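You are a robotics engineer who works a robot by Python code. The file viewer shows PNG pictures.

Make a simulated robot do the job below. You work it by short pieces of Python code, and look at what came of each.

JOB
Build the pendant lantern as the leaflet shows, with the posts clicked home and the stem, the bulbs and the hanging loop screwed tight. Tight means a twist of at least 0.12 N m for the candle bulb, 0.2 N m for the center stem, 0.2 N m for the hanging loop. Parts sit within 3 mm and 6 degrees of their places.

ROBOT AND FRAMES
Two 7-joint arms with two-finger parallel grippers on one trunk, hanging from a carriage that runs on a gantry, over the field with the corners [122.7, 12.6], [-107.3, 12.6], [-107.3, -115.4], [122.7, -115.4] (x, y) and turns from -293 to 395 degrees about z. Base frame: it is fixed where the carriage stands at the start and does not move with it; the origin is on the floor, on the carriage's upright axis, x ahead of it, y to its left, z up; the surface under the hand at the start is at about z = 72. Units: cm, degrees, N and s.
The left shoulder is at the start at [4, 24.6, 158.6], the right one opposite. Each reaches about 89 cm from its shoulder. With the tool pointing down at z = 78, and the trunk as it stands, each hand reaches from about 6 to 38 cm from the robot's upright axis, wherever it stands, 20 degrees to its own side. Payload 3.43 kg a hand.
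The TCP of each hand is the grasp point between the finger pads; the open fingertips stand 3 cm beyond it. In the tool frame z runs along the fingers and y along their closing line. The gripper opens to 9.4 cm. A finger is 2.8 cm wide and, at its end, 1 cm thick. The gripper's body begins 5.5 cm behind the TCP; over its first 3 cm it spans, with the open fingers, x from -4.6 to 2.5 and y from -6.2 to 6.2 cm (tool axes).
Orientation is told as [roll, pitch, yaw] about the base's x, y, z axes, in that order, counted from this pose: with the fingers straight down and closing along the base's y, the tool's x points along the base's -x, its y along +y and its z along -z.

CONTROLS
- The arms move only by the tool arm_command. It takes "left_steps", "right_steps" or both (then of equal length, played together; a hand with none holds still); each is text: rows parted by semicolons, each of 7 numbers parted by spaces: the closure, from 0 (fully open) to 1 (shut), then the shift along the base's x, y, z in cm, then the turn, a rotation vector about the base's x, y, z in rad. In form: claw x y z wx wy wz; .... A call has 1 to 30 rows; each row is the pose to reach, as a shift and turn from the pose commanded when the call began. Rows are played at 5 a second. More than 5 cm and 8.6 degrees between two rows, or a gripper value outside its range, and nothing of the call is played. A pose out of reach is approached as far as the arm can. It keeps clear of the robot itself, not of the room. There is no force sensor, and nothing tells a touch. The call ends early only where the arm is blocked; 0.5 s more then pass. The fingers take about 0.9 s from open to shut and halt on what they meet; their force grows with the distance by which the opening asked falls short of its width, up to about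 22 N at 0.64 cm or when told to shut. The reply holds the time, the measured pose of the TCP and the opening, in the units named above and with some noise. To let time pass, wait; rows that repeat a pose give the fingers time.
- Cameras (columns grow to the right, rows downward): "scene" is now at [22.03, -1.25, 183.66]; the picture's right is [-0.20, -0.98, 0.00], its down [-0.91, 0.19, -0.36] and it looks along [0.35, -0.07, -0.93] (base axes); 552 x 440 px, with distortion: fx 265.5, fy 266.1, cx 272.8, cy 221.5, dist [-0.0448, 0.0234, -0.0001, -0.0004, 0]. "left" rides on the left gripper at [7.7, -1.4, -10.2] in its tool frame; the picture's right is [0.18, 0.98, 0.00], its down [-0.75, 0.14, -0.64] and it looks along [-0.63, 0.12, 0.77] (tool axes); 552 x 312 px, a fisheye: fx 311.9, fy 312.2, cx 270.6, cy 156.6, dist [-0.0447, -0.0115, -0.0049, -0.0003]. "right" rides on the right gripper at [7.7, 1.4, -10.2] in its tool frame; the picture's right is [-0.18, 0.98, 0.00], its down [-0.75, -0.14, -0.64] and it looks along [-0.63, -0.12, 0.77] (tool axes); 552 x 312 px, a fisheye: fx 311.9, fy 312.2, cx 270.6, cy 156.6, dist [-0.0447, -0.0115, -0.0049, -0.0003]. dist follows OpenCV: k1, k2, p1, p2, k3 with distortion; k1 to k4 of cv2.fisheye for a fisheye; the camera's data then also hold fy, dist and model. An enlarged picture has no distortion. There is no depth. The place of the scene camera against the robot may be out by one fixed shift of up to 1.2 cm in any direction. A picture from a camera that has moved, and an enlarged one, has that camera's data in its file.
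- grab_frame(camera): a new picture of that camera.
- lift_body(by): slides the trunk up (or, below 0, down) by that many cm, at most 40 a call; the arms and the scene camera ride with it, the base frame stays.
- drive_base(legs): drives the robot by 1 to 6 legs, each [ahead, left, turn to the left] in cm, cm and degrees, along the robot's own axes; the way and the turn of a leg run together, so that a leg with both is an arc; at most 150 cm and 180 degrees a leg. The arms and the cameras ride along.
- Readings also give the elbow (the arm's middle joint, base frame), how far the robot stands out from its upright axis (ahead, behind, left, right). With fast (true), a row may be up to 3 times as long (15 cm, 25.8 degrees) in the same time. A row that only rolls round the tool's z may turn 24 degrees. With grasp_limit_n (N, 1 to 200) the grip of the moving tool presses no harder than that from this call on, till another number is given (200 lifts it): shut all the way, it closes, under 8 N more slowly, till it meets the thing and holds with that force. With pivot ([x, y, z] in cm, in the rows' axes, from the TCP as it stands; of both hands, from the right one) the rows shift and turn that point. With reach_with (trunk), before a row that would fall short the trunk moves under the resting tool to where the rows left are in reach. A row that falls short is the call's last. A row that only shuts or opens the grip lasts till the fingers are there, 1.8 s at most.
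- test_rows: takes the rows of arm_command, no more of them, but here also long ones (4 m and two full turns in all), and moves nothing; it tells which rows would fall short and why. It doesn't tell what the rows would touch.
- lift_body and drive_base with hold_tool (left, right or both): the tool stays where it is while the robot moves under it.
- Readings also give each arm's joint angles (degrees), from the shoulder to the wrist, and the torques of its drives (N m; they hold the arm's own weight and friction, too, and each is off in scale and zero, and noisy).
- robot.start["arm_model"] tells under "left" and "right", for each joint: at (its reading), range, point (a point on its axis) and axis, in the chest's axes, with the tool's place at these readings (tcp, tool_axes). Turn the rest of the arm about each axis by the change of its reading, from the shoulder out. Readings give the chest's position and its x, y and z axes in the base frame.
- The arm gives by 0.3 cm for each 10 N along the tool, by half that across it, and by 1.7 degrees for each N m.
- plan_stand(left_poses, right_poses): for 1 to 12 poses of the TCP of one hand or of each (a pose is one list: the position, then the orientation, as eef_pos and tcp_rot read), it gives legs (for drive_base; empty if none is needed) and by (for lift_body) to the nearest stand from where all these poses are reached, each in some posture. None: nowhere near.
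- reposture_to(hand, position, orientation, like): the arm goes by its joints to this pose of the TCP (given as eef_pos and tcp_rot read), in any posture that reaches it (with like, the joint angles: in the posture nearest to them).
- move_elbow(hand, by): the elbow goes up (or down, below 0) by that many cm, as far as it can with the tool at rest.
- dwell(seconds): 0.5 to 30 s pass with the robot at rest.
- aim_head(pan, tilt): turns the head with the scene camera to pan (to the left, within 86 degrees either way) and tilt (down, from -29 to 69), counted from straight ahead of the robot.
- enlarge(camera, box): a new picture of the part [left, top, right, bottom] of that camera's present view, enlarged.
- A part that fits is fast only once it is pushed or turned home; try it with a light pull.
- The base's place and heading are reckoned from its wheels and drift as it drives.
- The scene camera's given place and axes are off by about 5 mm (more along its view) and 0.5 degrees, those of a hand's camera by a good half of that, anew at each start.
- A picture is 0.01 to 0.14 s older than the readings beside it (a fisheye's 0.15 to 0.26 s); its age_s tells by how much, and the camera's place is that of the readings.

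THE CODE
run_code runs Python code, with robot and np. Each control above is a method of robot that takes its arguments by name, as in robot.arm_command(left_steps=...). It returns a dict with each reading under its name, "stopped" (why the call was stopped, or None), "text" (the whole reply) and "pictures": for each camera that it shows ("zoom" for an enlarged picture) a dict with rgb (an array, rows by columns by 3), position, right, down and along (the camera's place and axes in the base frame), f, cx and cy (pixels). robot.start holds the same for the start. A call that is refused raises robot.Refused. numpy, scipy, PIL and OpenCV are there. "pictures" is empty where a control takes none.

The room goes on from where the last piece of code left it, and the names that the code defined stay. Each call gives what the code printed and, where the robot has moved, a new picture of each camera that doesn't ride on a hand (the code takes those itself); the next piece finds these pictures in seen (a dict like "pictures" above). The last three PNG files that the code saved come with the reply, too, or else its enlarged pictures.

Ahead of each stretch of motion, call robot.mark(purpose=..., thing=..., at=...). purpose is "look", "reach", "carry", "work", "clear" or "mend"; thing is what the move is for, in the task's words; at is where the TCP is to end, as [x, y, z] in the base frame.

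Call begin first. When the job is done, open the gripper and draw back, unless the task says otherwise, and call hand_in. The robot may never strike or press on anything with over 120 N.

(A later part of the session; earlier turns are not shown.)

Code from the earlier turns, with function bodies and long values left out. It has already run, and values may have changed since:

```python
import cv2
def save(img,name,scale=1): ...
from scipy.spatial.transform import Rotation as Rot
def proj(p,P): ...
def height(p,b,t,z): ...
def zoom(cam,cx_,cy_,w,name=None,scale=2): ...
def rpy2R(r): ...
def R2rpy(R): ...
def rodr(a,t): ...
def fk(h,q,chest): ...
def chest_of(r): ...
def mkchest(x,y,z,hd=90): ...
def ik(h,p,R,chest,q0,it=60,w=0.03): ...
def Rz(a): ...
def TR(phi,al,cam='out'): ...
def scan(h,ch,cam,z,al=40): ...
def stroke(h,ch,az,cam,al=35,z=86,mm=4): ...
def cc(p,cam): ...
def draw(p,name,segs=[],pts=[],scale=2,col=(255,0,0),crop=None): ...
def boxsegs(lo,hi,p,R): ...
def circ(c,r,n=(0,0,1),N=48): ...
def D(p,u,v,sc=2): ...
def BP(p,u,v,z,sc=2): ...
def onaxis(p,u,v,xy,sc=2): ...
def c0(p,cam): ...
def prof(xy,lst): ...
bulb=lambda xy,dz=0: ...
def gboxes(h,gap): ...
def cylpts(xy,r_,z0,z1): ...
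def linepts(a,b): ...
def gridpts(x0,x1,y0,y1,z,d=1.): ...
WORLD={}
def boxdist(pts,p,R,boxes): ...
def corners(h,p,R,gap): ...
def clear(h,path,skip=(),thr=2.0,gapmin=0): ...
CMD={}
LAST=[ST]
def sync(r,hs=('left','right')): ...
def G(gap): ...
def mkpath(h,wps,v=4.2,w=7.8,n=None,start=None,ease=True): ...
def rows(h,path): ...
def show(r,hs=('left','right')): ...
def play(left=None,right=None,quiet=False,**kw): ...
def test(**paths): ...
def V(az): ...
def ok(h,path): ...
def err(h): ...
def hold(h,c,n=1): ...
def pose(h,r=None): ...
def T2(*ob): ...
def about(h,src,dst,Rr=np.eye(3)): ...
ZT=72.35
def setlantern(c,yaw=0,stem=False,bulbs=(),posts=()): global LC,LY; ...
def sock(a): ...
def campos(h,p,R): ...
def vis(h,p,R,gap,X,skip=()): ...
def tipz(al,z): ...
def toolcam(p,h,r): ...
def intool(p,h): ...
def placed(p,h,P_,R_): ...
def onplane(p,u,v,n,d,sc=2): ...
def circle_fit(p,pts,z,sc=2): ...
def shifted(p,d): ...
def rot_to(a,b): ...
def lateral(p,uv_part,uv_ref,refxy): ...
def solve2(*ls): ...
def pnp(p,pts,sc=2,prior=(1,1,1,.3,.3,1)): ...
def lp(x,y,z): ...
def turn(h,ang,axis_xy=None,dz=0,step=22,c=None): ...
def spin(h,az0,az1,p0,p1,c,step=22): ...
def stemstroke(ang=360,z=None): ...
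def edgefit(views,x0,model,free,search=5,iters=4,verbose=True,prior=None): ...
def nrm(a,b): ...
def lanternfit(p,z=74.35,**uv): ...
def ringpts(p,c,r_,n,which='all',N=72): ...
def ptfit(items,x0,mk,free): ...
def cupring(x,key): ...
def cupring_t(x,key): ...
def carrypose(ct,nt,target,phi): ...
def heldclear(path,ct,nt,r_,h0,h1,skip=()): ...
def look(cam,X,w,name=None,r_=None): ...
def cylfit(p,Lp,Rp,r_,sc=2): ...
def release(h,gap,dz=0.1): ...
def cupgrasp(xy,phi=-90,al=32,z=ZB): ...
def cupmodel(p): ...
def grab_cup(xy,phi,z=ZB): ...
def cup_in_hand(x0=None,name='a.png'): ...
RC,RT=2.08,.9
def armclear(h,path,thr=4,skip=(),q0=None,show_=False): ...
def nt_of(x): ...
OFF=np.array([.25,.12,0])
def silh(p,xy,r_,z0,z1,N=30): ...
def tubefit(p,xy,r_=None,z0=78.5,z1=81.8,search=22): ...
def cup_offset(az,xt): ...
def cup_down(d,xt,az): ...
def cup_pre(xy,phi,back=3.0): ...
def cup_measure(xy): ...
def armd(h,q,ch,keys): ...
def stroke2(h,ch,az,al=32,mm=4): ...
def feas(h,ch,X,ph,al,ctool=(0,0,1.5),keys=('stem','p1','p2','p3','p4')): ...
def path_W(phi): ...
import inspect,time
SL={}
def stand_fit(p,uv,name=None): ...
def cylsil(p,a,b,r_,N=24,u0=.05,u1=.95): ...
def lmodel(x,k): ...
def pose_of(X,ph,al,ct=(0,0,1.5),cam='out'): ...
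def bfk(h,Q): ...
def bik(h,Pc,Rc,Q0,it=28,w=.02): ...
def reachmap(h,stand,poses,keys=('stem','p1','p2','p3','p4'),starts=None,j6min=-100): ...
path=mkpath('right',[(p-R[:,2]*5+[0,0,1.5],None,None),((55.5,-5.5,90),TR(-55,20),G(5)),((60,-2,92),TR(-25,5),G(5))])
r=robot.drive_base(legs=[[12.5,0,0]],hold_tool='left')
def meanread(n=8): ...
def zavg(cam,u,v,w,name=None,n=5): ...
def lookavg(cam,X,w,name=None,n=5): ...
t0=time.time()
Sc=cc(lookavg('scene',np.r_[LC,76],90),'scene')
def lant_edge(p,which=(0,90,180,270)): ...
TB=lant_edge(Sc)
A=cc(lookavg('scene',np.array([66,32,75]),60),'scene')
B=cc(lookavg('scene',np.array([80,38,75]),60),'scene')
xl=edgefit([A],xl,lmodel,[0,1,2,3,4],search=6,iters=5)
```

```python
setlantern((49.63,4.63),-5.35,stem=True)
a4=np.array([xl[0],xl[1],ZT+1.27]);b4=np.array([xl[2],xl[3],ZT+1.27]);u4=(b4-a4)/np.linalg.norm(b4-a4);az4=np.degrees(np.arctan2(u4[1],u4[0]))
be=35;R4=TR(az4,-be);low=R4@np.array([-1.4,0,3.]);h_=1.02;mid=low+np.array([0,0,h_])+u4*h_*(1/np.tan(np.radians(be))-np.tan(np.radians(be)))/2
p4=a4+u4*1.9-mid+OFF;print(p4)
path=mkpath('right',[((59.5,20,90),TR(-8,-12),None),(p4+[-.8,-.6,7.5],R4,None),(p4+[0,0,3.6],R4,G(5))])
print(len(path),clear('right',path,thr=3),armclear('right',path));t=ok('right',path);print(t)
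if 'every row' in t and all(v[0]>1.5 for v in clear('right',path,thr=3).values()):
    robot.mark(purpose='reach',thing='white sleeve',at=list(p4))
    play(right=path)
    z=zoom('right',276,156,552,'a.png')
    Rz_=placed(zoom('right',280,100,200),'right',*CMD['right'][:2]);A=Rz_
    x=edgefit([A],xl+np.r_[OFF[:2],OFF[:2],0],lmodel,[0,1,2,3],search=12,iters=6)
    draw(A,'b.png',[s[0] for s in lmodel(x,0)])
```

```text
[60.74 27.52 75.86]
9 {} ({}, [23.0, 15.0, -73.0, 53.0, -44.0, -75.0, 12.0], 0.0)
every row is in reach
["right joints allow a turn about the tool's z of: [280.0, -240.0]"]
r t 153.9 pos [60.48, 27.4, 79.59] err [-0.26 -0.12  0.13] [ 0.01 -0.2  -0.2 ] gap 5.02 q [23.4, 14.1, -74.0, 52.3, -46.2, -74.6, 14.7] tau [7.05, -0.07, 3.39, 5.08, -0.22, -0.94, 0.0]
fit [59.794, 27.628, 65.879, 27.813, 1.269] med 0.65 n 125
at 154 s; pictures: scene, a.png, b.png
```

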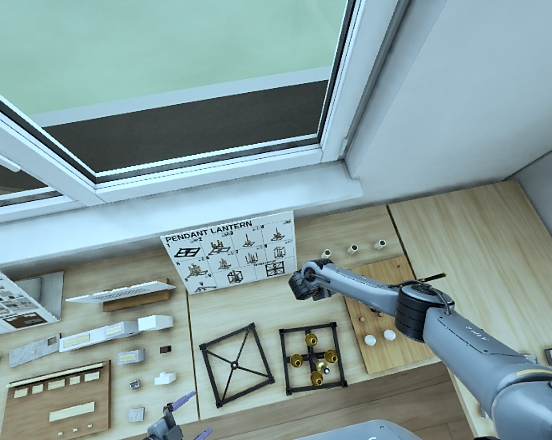

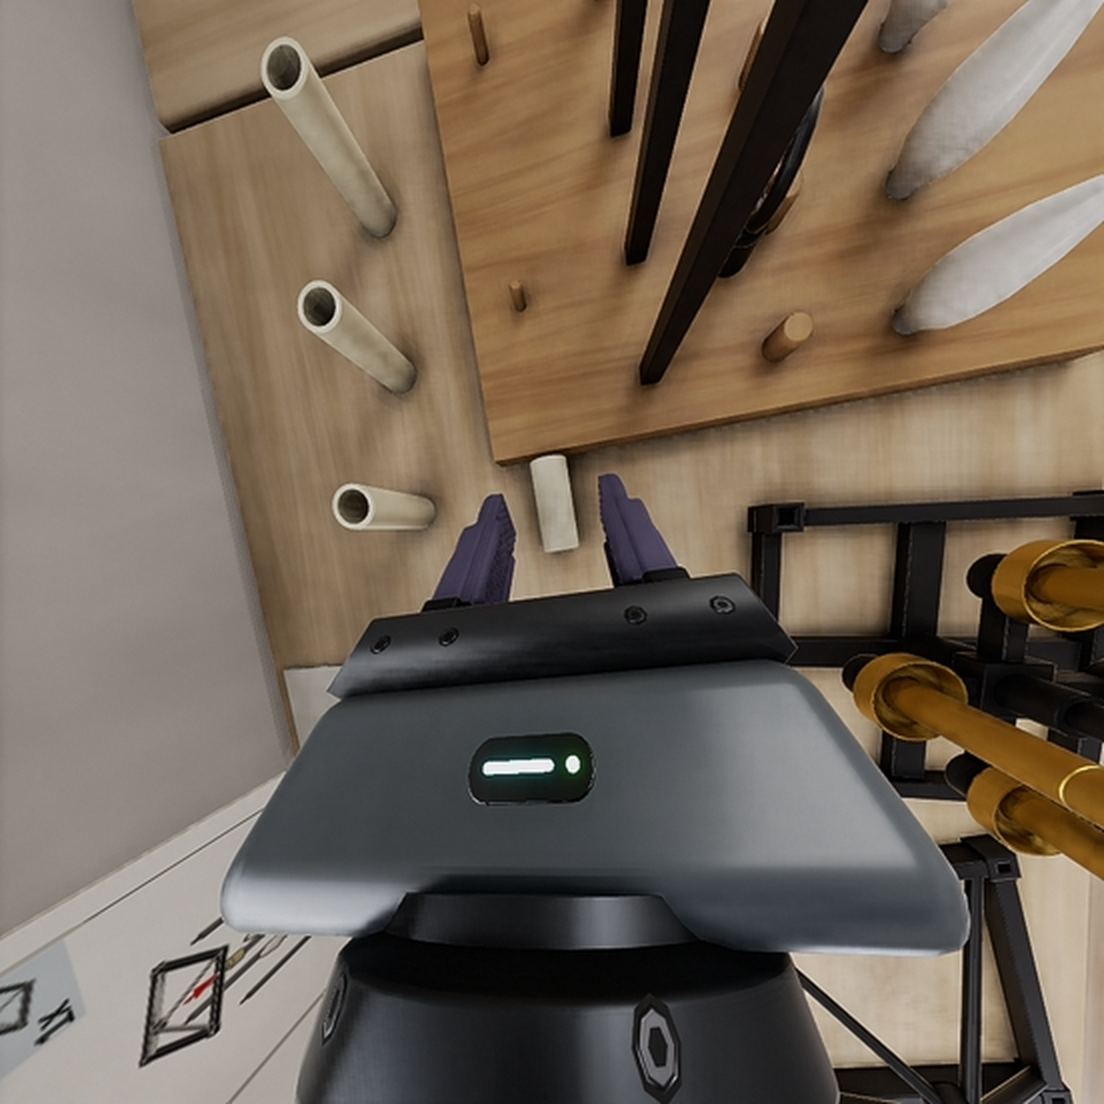

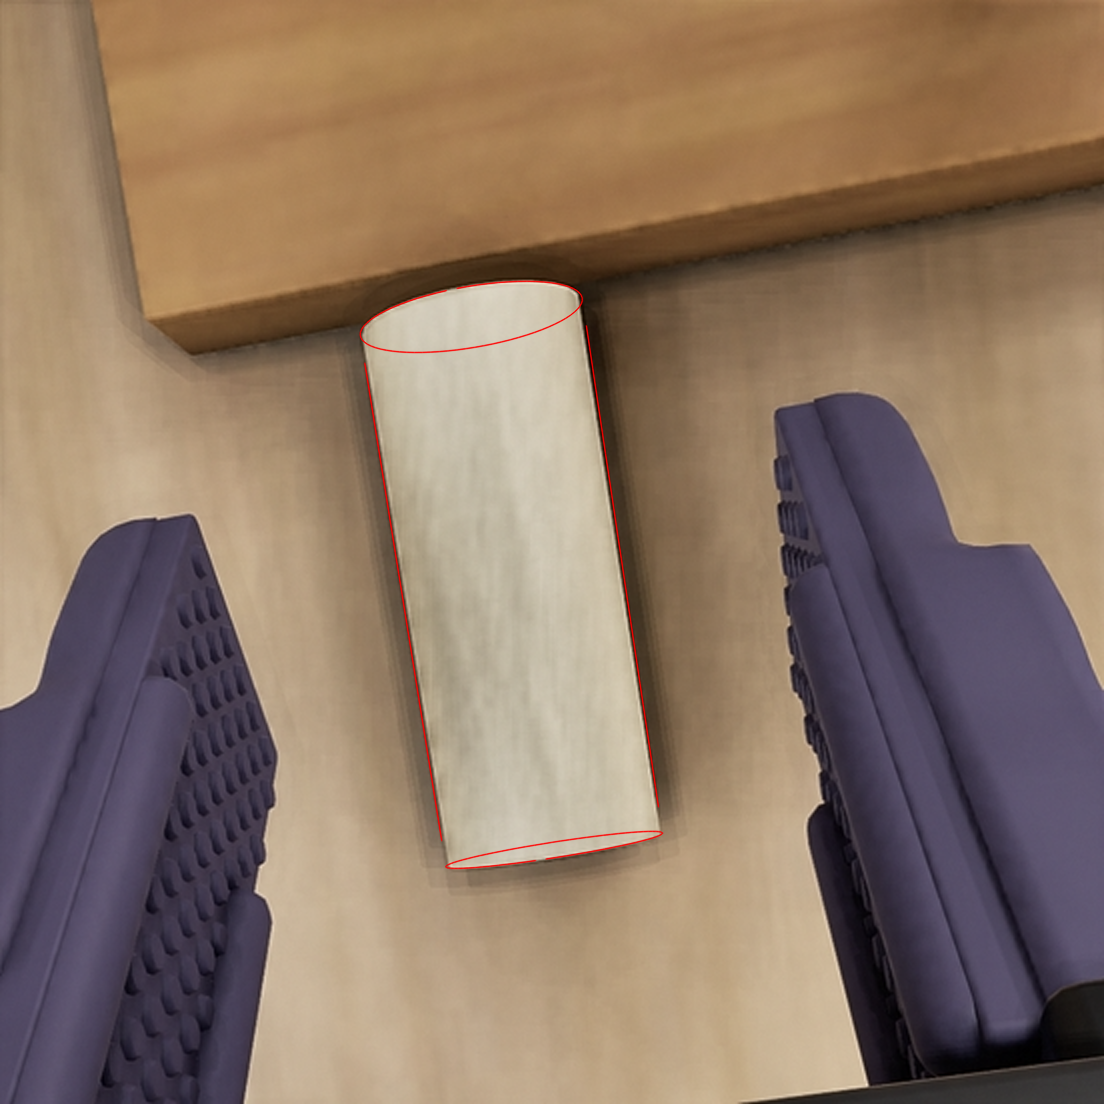

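```python
LS=6.22;RS=1.27
def l2(x,k):
    a=np.array(x[:3]);n=np.array([np.cos(np.radians(x[3])),np.sin(np.radians(x[3])),0]);b=a+n*LS
    return cylsil(A,a,b,RS)+[ringpts(A,a,RS,n,'near'),ringpts(A,b,RS,n,'near')]
x2=edgefit([A],[x[0],x[1],73.4,az4],l2,[0,1,2,3],search=5,iters=6)
a4c=np.array(x2[:3]);p4=np.r_[(a4c+u4*1.9-mid)[:2],75.86+np.clip(x2[2]-73.62,-.2,0)];print(p4)
play(right=mkpath('right',[(p4,None,None)],v=2),quiet=False)
e=err('right')
r=play(right=[(p4,R4,1)],grasp_limit_n=12)
z=zoom('right',280,100,200,'a.png')
```

```text
fit [59.767, 27.652, 73.255, 1.836] med 0.23 n 112
[60.72 27.68 75.66]
["right joints allow a turn about the tool's z of: [240.0, -220.0]"]
r t 155.1 pos [60.56, 27.62, 75.65] err [-0.16 -0.06 -0.01] [ 0.01 -0.2  -0.1 ] gap 5.02 q [25.0, 7.5, -80.4, 37.0, -35.9, -65.3, 8.2] tau [7.01, -0.76, 2.49, 4.02, -0.13, -0.9, -0.04]
["right joints allow a turn about the tool's z of: [240.0, -220.0]"]
r t 156.9 pos [60.58, 27.61, 75.64] err [-0.14 -0.07 -0.02] [ 0.01 -0.2  -0.1 ] gap 2.34 q [25.0, 7.5, -80.5, 37.0, -35.9, -65.3, 8.2] tau [7.6, -1.01, 2.79, 3.91, -0.06, -0.81, -0.04]
at 157 s; pictures: scene, a.png
```

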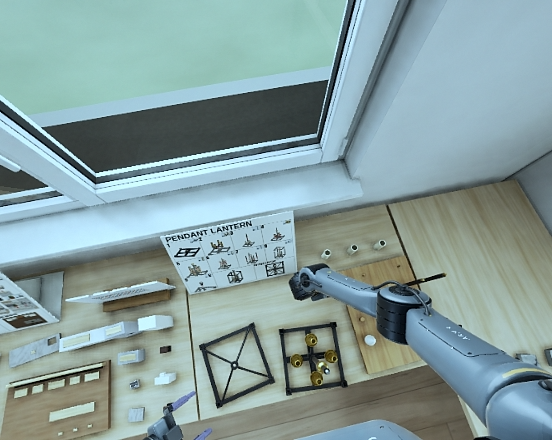

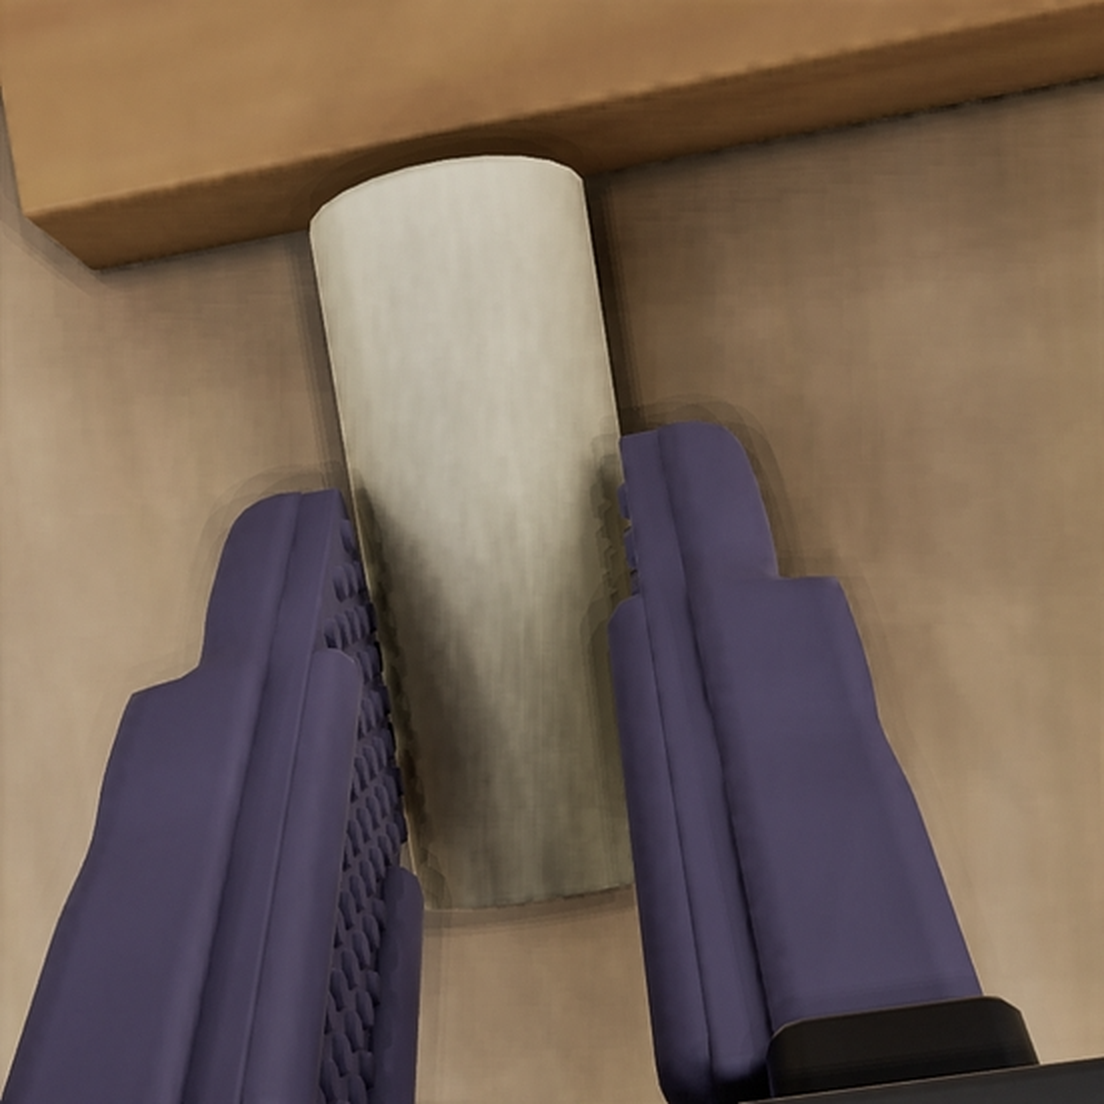

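```python
def nt_of(x): return Rot.from_rotvec(np.radians([x[4],x[3],0])).apply([0,0,-1.])
def sl_model(p,x,top=False,u1=.45):
    n=nt_of(x);b=np.array(x[:3]);t=b+n*LS
    out=cylsil(p,b,t,RS,24,.03,u1)+[ringpts(p,b,RS,n,'near')]
    if top: out+=[ringpts(p,t,RS,n,'near')]
    return out
def sl_fit(x0,prior,name=None,search=8,top=True,u1=.45,z=None):
    Rt=intool(z or zoom('right',280,100,200),'right')
    x=edgefit([Rt],x0,lambda x,k:sl_model(Rt,x,top,u1),[0,1,2,3,4],search=search,iters=6,prior=prior)
    if name: draw(Rt,name,[s[0] for s in sl_model(Rt,x,True,.97)])
    return x
p,R,c=CMD['right'];cb=R.T@(a4c+u4*LS-p);xs=np.r_[cb[0],0,cb[2],55,0];print(xs)
xs=sl_fit(xs,[.3,.1,.3,.5,1],'a.png')
ph=-45;TUBE={az:TB[az]+np.array([.2,.15]) for az in TB}
ph_,Rh=carrypose(xs[:3],nt_of(xs),np.r_[TUBE[0],84.3],ph)
path=mkpath('right',[(p+[-.6,0,4.5],R,1),((58,18.5,89.5),TR(-15,0),1),((59,8,92),TR(-35,35),1),(ph_+[.4,0,1.6],Rh,1),(ph_,Rh,1)])
print(len(path),ph_,clear('right',path[1:],thr=3),heldclear(path[2:],xs[:3],nt_of(xs),RS,0,LS),armclear('right',path));t=ok('right',path);print(t)
```

```text
[ 2.93  0.    4.99 55.    0.  ]
fit [2.869, 0.051, 4.973, 55.006, 0.097] med 0.25 n 101
16 [57.38  2.51 89.5 ] {} (0.75, 'tE', 13) ({}, [-40.0, 47.0, -52.0, 94.0, 23.0, 18.0, 11.0], 0.0)
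every row is in reach
at 157 s; pictures: scene, a.png
```

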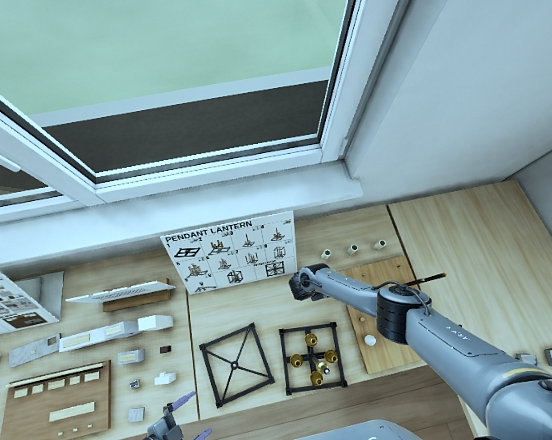

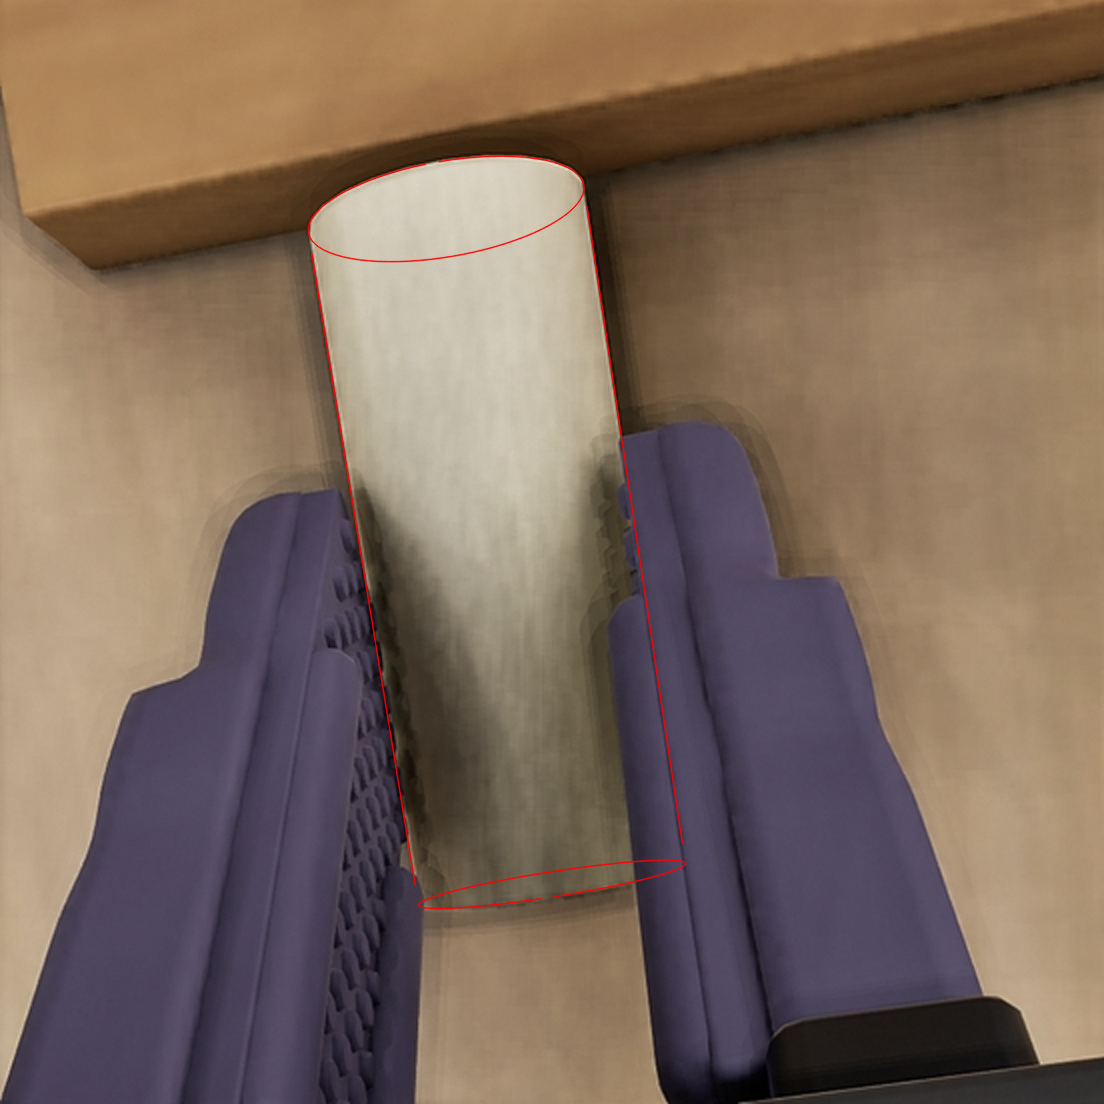

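```python
robot.mark(purpose='carry',thing='white sleeve',at=list(ph_+[0,0,-7.2]))
play(right=path)
def best_lat(p,xy,r_,z0,z1,rng=.8):
    """place of an upright cylinder across the line of sight, at the given range"""
    g=cv2.GaussianBlur(p['rgb'].astype(np.float32),(0,0),.8);d=np.array(xy)-p['position'][:2];d/=np.linalg.norm(d);n=np.array([-d[1],d[0]]);best=(-1,)
    for a in np.arange(-rng,rng,.01):
        sc=1
        for pts,_ in silh(p,xy+a*n,r_,z0,z1,14):
            uv=proj(p,pts).astype(np.float32);t=uv[-1]-uv[0];e=np.array([t[1],-t[0]],np.float32);e*=1.3/np.linalg.norm(e)
            f=lambda q:cv2.remap(g,q[None,:,0],q[None,:,1],cv2.INTER_LINEAR,borderMode=cv2.BORDER_REPLICATE)[0]
            sc*=np.sqrt(np.linalg.norm(f(uv+e)-f(uv-e),axis=1)).mean()
        if sc>best[0]:best=(sc,a)
    return best[1],n,d
def left_check(az,r1,z10,z11,r0=.9,z00=80,z01=83,name='b.png',w=60,zc=85):
    Lp=cc(look('left',np.r_[sock(az),zc],w),'left');s=sock(az)
    a0,n,d=best_lat(Lp,s,r0,z00,z01);a1,_,_=best_lat(Lp,s+a0*n,r1,z10,z11)
    draw(Lp,name,[q[0] for q in silh(Lp,s+a0*n,r0,z00,z01)+silh(Lp,s+(a0+a1)*n,r1,z10,z11)]+[circ(np.r_[s+a0*n,83.45],r0),circ(np.r_[s+(a0+a1)*n,z10-.2],r1)])
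    print('left: need along',n.round(2),round(-a1,3),'(tube off',round(a0,2),')');return n,-a1
def sl_offset(az,xs,top=True):
    p,R,c=CMD['right'];z=zoom('right',280,85,170)
    x=sl_fit(xs,[.1,.05,.1,.7,.7],None,4,top,z=z);Ra=placed(z,'right',p,R);b=p+R@x[:3]
    tb=tubefit(Ra,TUBE[az],z0=81.3,z1=83.2)
    draw(Ra,'a.png',[p+s[0]@R.T for s in sl_model(intool(z,'right'),x,True,.97)]+[s[0] for s in silh(Ra,tb,RT,81,83.3)]+prof(tb,[(83.45,RT),(81.95,RT)]))
    d=tb-Ra['position'][:2];d/=np.linalg.norm(d);n=np.array([-d[1],d[0]])
    print('bottom',b,'tube',tb,'need',tb-b[:2],'lat',n.round(2),round((tb-b[:2])@n,3),'up',(R@nt_of(x)).round(3));return (n,(tb-b[:2])@n),tb-b[:2],x
l1,dd,xs1=sl_offset(0,xs)
l2_=left_check(0,RS,84.5,86.5)
print(solve2(l1,l2_))
Sz=look('scene',np.r_[sock(0),86],40,'c.png')
```

```text
["right joints allow a turn about the tool's z of: [210.0, -200.0]"]
r t 160.7 pos [57.5, 2.18, 89.5] err [ 0.12 -0.33 -0.  ] [-0.14 -0.01  0.15] gap 2.34 q [-37.3, 48.5, -57.6, 94.2, 26.6, 17.6, 12.9] tau [-5.02, 5.06, -0.44, 6.22, 0.38, 0.83, -0.06]
fit [2.854, 0.064, 4.979, 54.744, 0.051] med 0.28 n 102
fit [55.231, 4.595] med 0.22 n 27
bottom [55.6   4.19 84.31] tube [55.23  4.6 ] need [-0.37  0.41] lat [-0.76 -0.65] 0.018 up [ 0. -0.  1.]
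left: need along [-0.19  0.98] 0.3 (tube off 0.21 )
[-0.24  0.26]
at 161 s; pictures: scene, a.png, b.png, c.png
```

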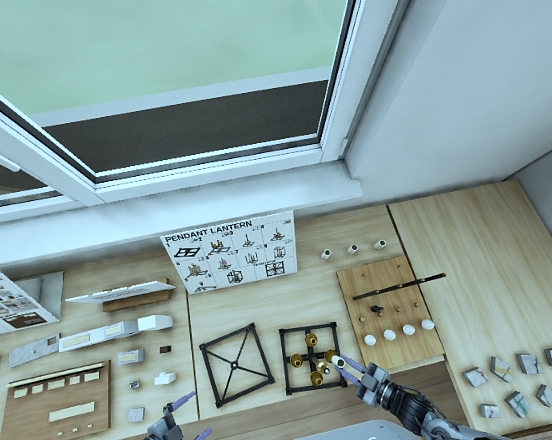

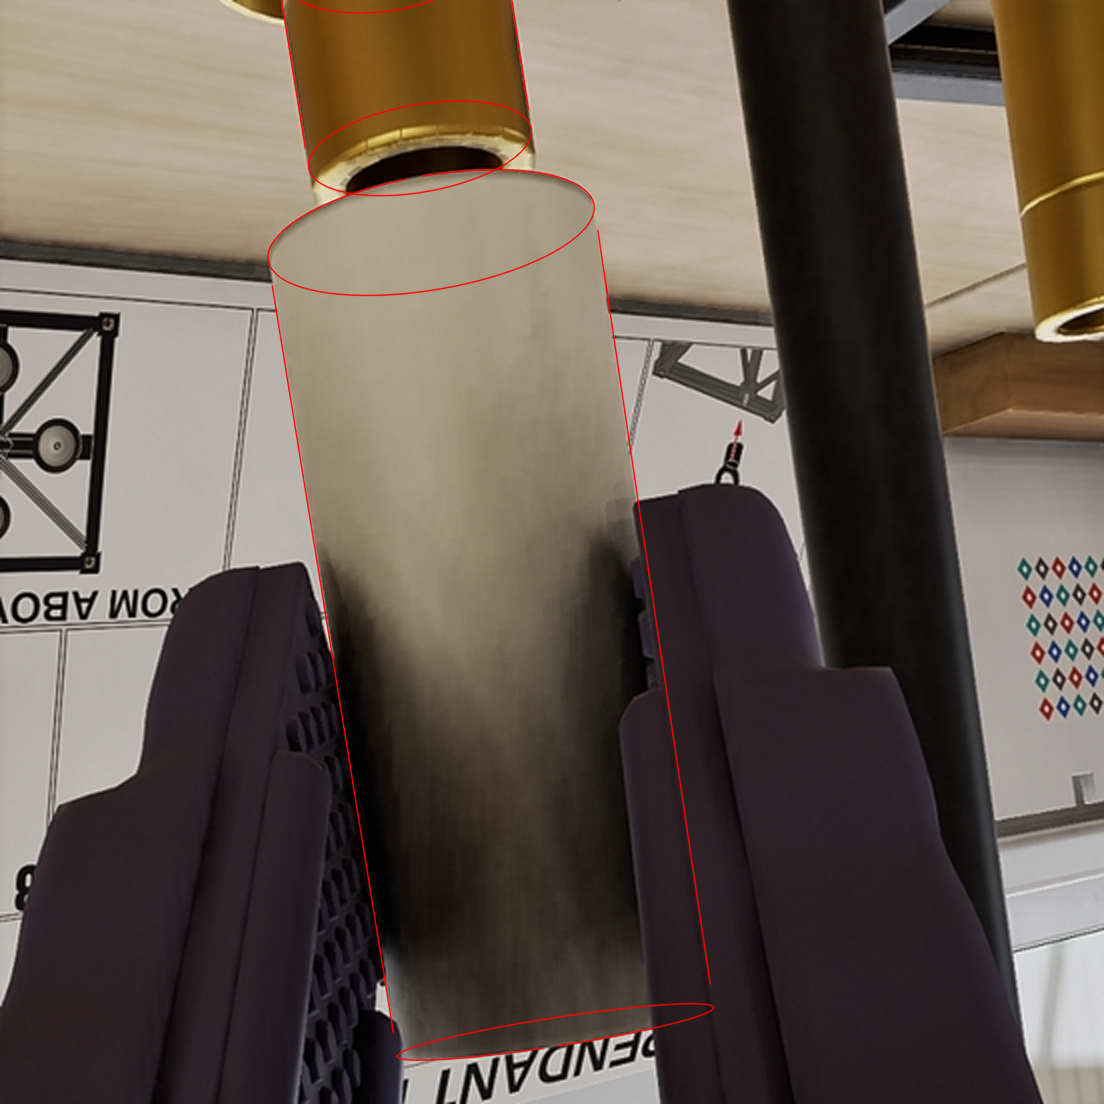

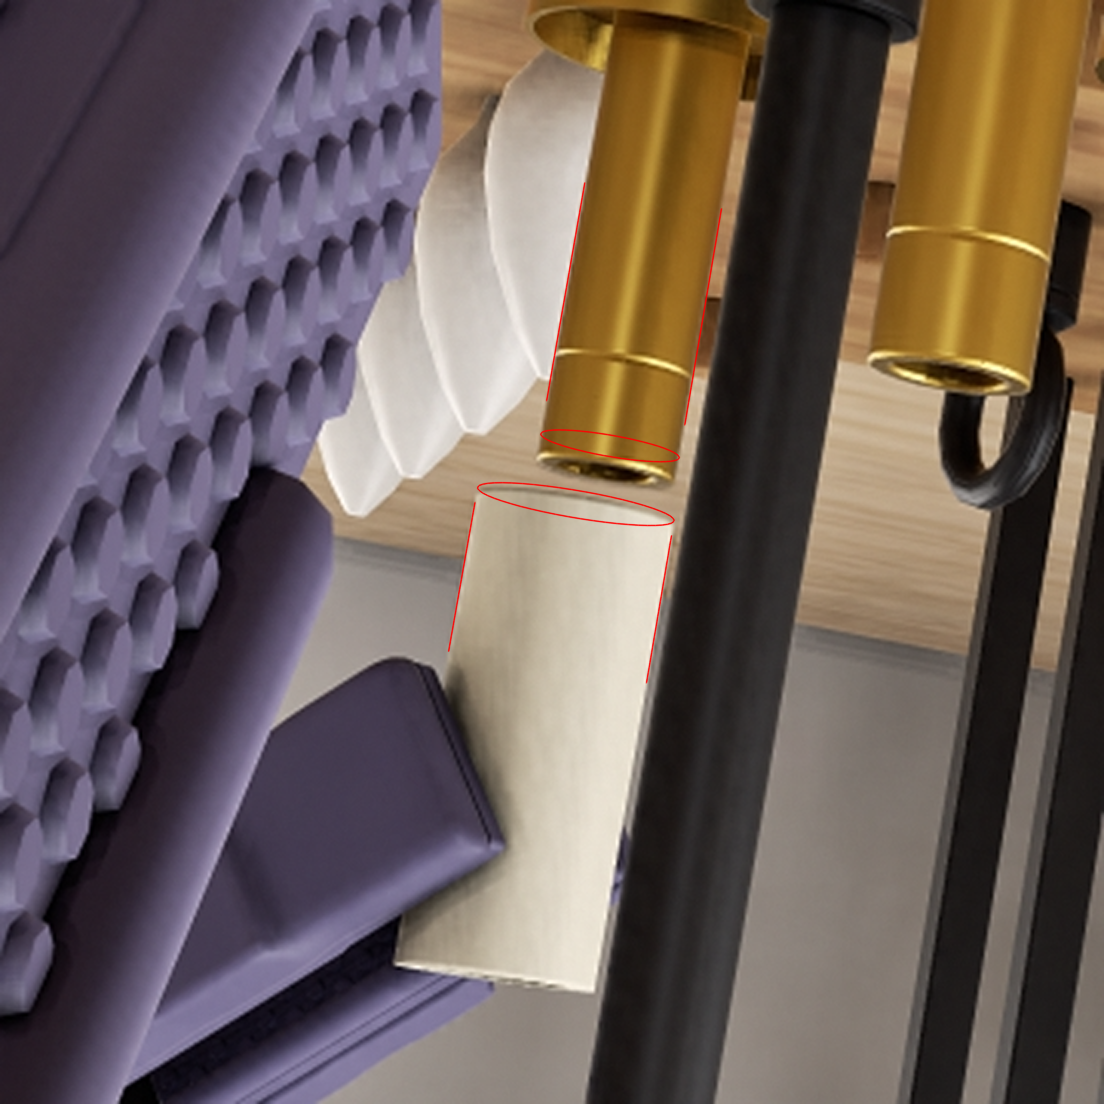

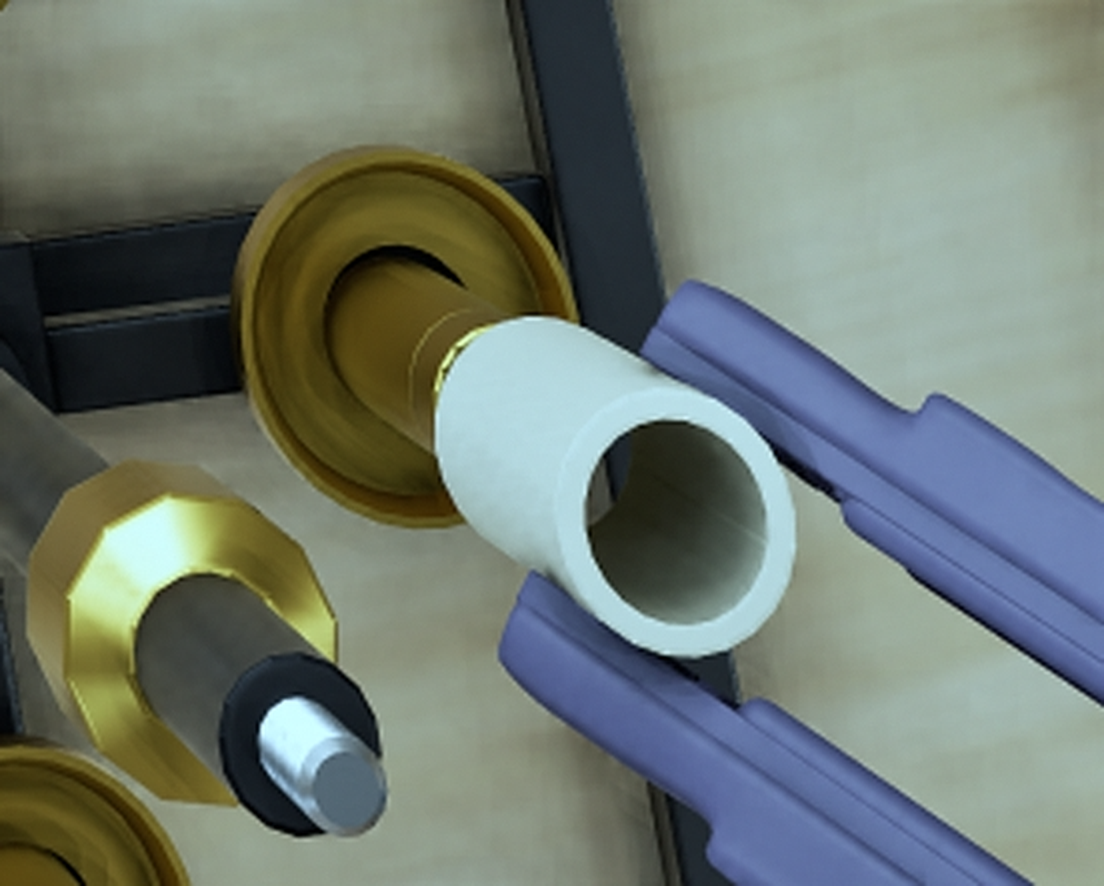

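```python
def sl_start(d,xs,az,left=True):
    p,R,c=CMD['right'];d=np.r_[d,0];z0=(p+R@xs[:3])[2]
    r=play(right=[(p+d+[0,0,-.15],R,1),(p+d+[0,0,83.85-z0],R,1),(p+d+[0,0,83.5-z0],R,1),(p+d+[0,0,83.1-z0],R,1)])
    x=sl_fit(xs,[.15,.05,.15,2,1],'a.png',4,z=zoom('right',280,85,170));e=err('right')[2]
    if left: look('left',np.r_[sock(az),85],60,'b.png')
    bad=abs(x[3]-xs[3])>2 or np.linalg.norm(x[:3]-xs[:3])>.2 or e>.33
    print('CHECK' if bad else 'entered',e);return not bad
good=sl_start(solve2(l1,l2_),xs1,0)
```

```text
["right joints allow a turn about the tool's z of: [210.0, -200.0]"]
r t 162.0 pos [57.23, 2.51, 88.26] err [ 0.09 -0.26 -0.03] [-0.14 -0.01  0.25] gap 2.34 q [-36.0, 46.8, -57.6, 91.6, 25.6, 18.3, 13.1] tau [-4.56, 4.2, 0.08, 5.9, 0.28, 1.11, -0.01]
fit [2.852, 0.063, 4.979, 54.647, 0.232] med 0.22 n 99
entered -0.033665965906891415
at 162 s; pictures: scene, a.png, b.png
```

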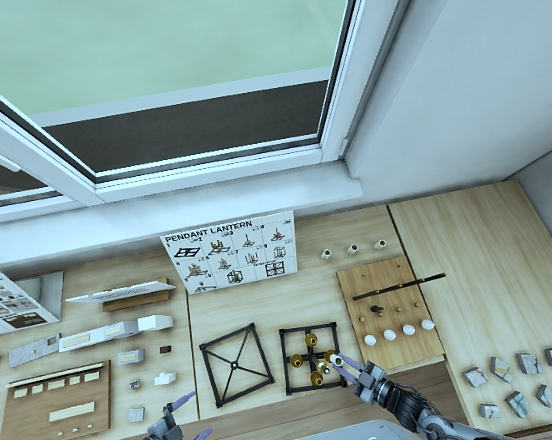

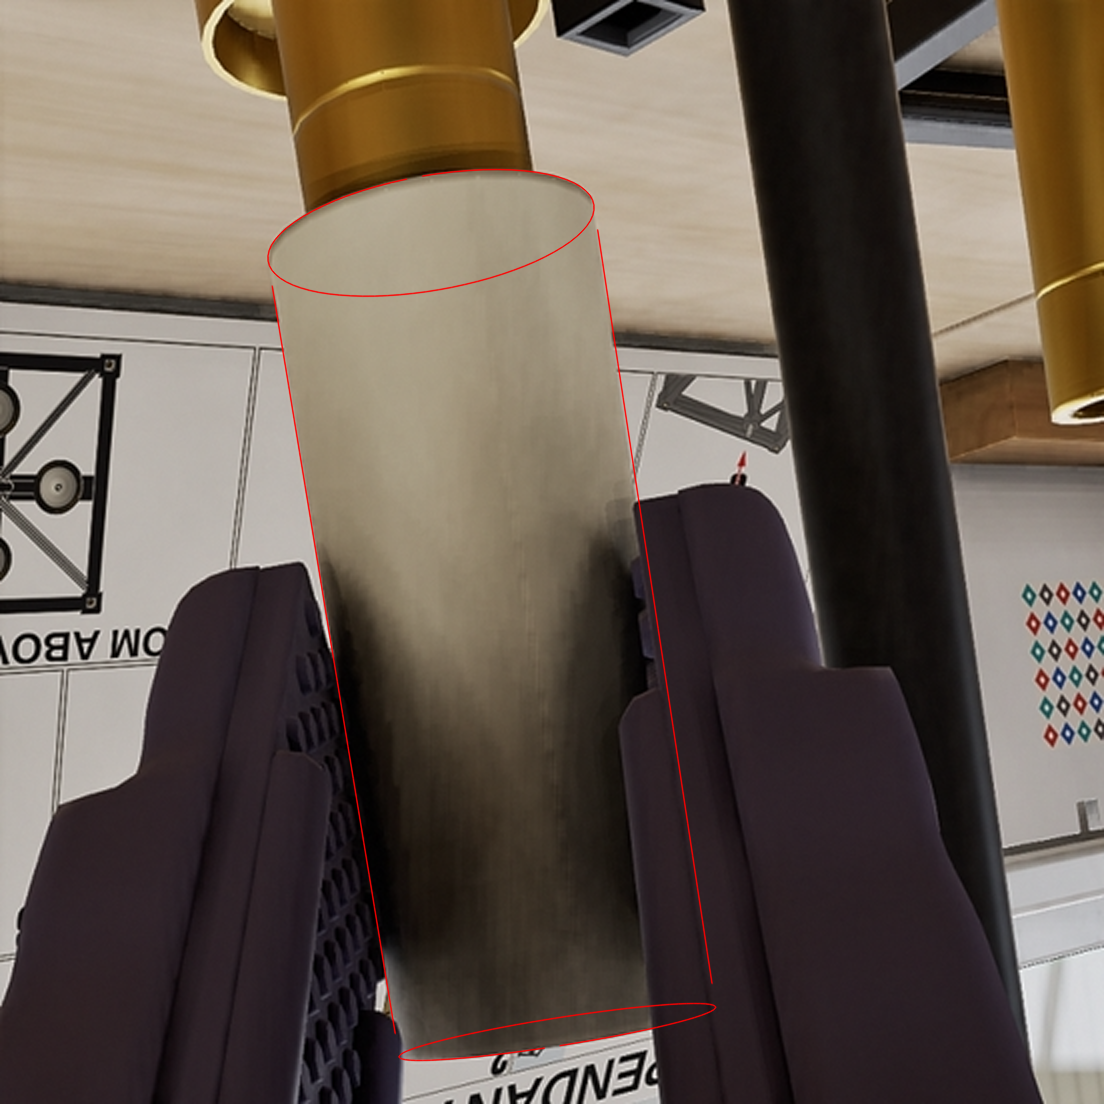

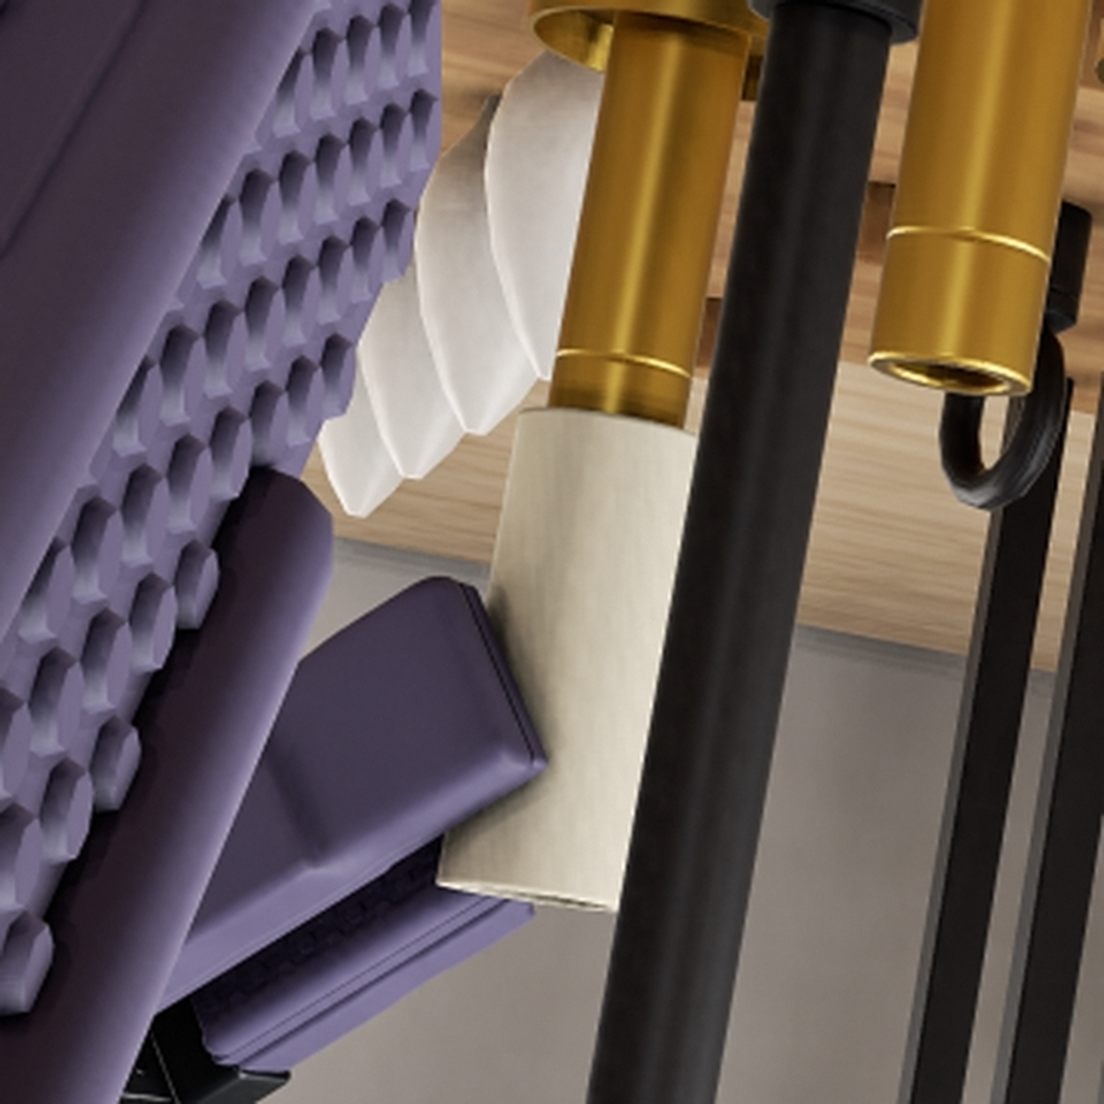

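```python
def sl_down(az,left=True):
    p,R,c=CMD['right'];r=play(right=mkpath('right',[(p+[0,0,-(83.1-77.3)],R,1)],v=1.8))
    robot.mark(purpose='clear',thing='white sleeve',at=list(CMD['right'][0]))
    release('right',4.4,0)
    if left: look('left',np.r_[sock(az),80.5],70,'b.png')
    zoom('right',280,90,200,'a.png')
    WORLD['sl'+'ENWS'[az//90]]=cylpts(sock(az),1.27,77.2,83.3)
sl_down(0)
p,R,c=CMD['right']
def pick_pose(k,ph,al=25):
    return pose_of(np.r_[SL[k][:2]+OFF[:2],77.0],ph,al)
p1_,R1_=pick_pose('s1',-30)
path=mkpath('right',[(p-R[:,2]*3+[0,0,3.5],None,None),((60,6,91),TR(-45,35),G(5)),((57,22,92),TR(-40,18),None),((60.5,34,87.5),TR(-32,23),None),(p1_+[0,0,4.6],R1_,G(5))])
print(len(path),clear('right',path,thr=3),armclear('right',path));print(ok('right',path+[(p1_,R1_,0)]))
```

```text
["right joints allow a turn about the tool's z of: [230.0, -220.0]"]
r t 163.2 pos [57.09, 2.48, 82.61] err [-0.05 -0.29  0.12] [-0.07  0.06  0.05] gap 2.34 q [-31.1, 38.4, -57.4, 76.2, 22.9, 25.0, 14.3] tau [-4.57, 2.9, -0.57, 5.26, 0.17, 0.92, -0.06]
["right joints allow a turn about the tool's z of: [230.0, -220.0]"]
14 {'tE': (1.17, 't1', 0), 'slE': (0.81, 't1', 0), 'p1': (0.45, 'cam', 9), 's1': (1.53, 't1', 13)} ({}, [15.0, 34.0, -43.0, 62.0, -40.0, -14.0, 12.0], 0.0)
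every row is in reach
at 164 s; pictures: scene, b.png, a.png
```

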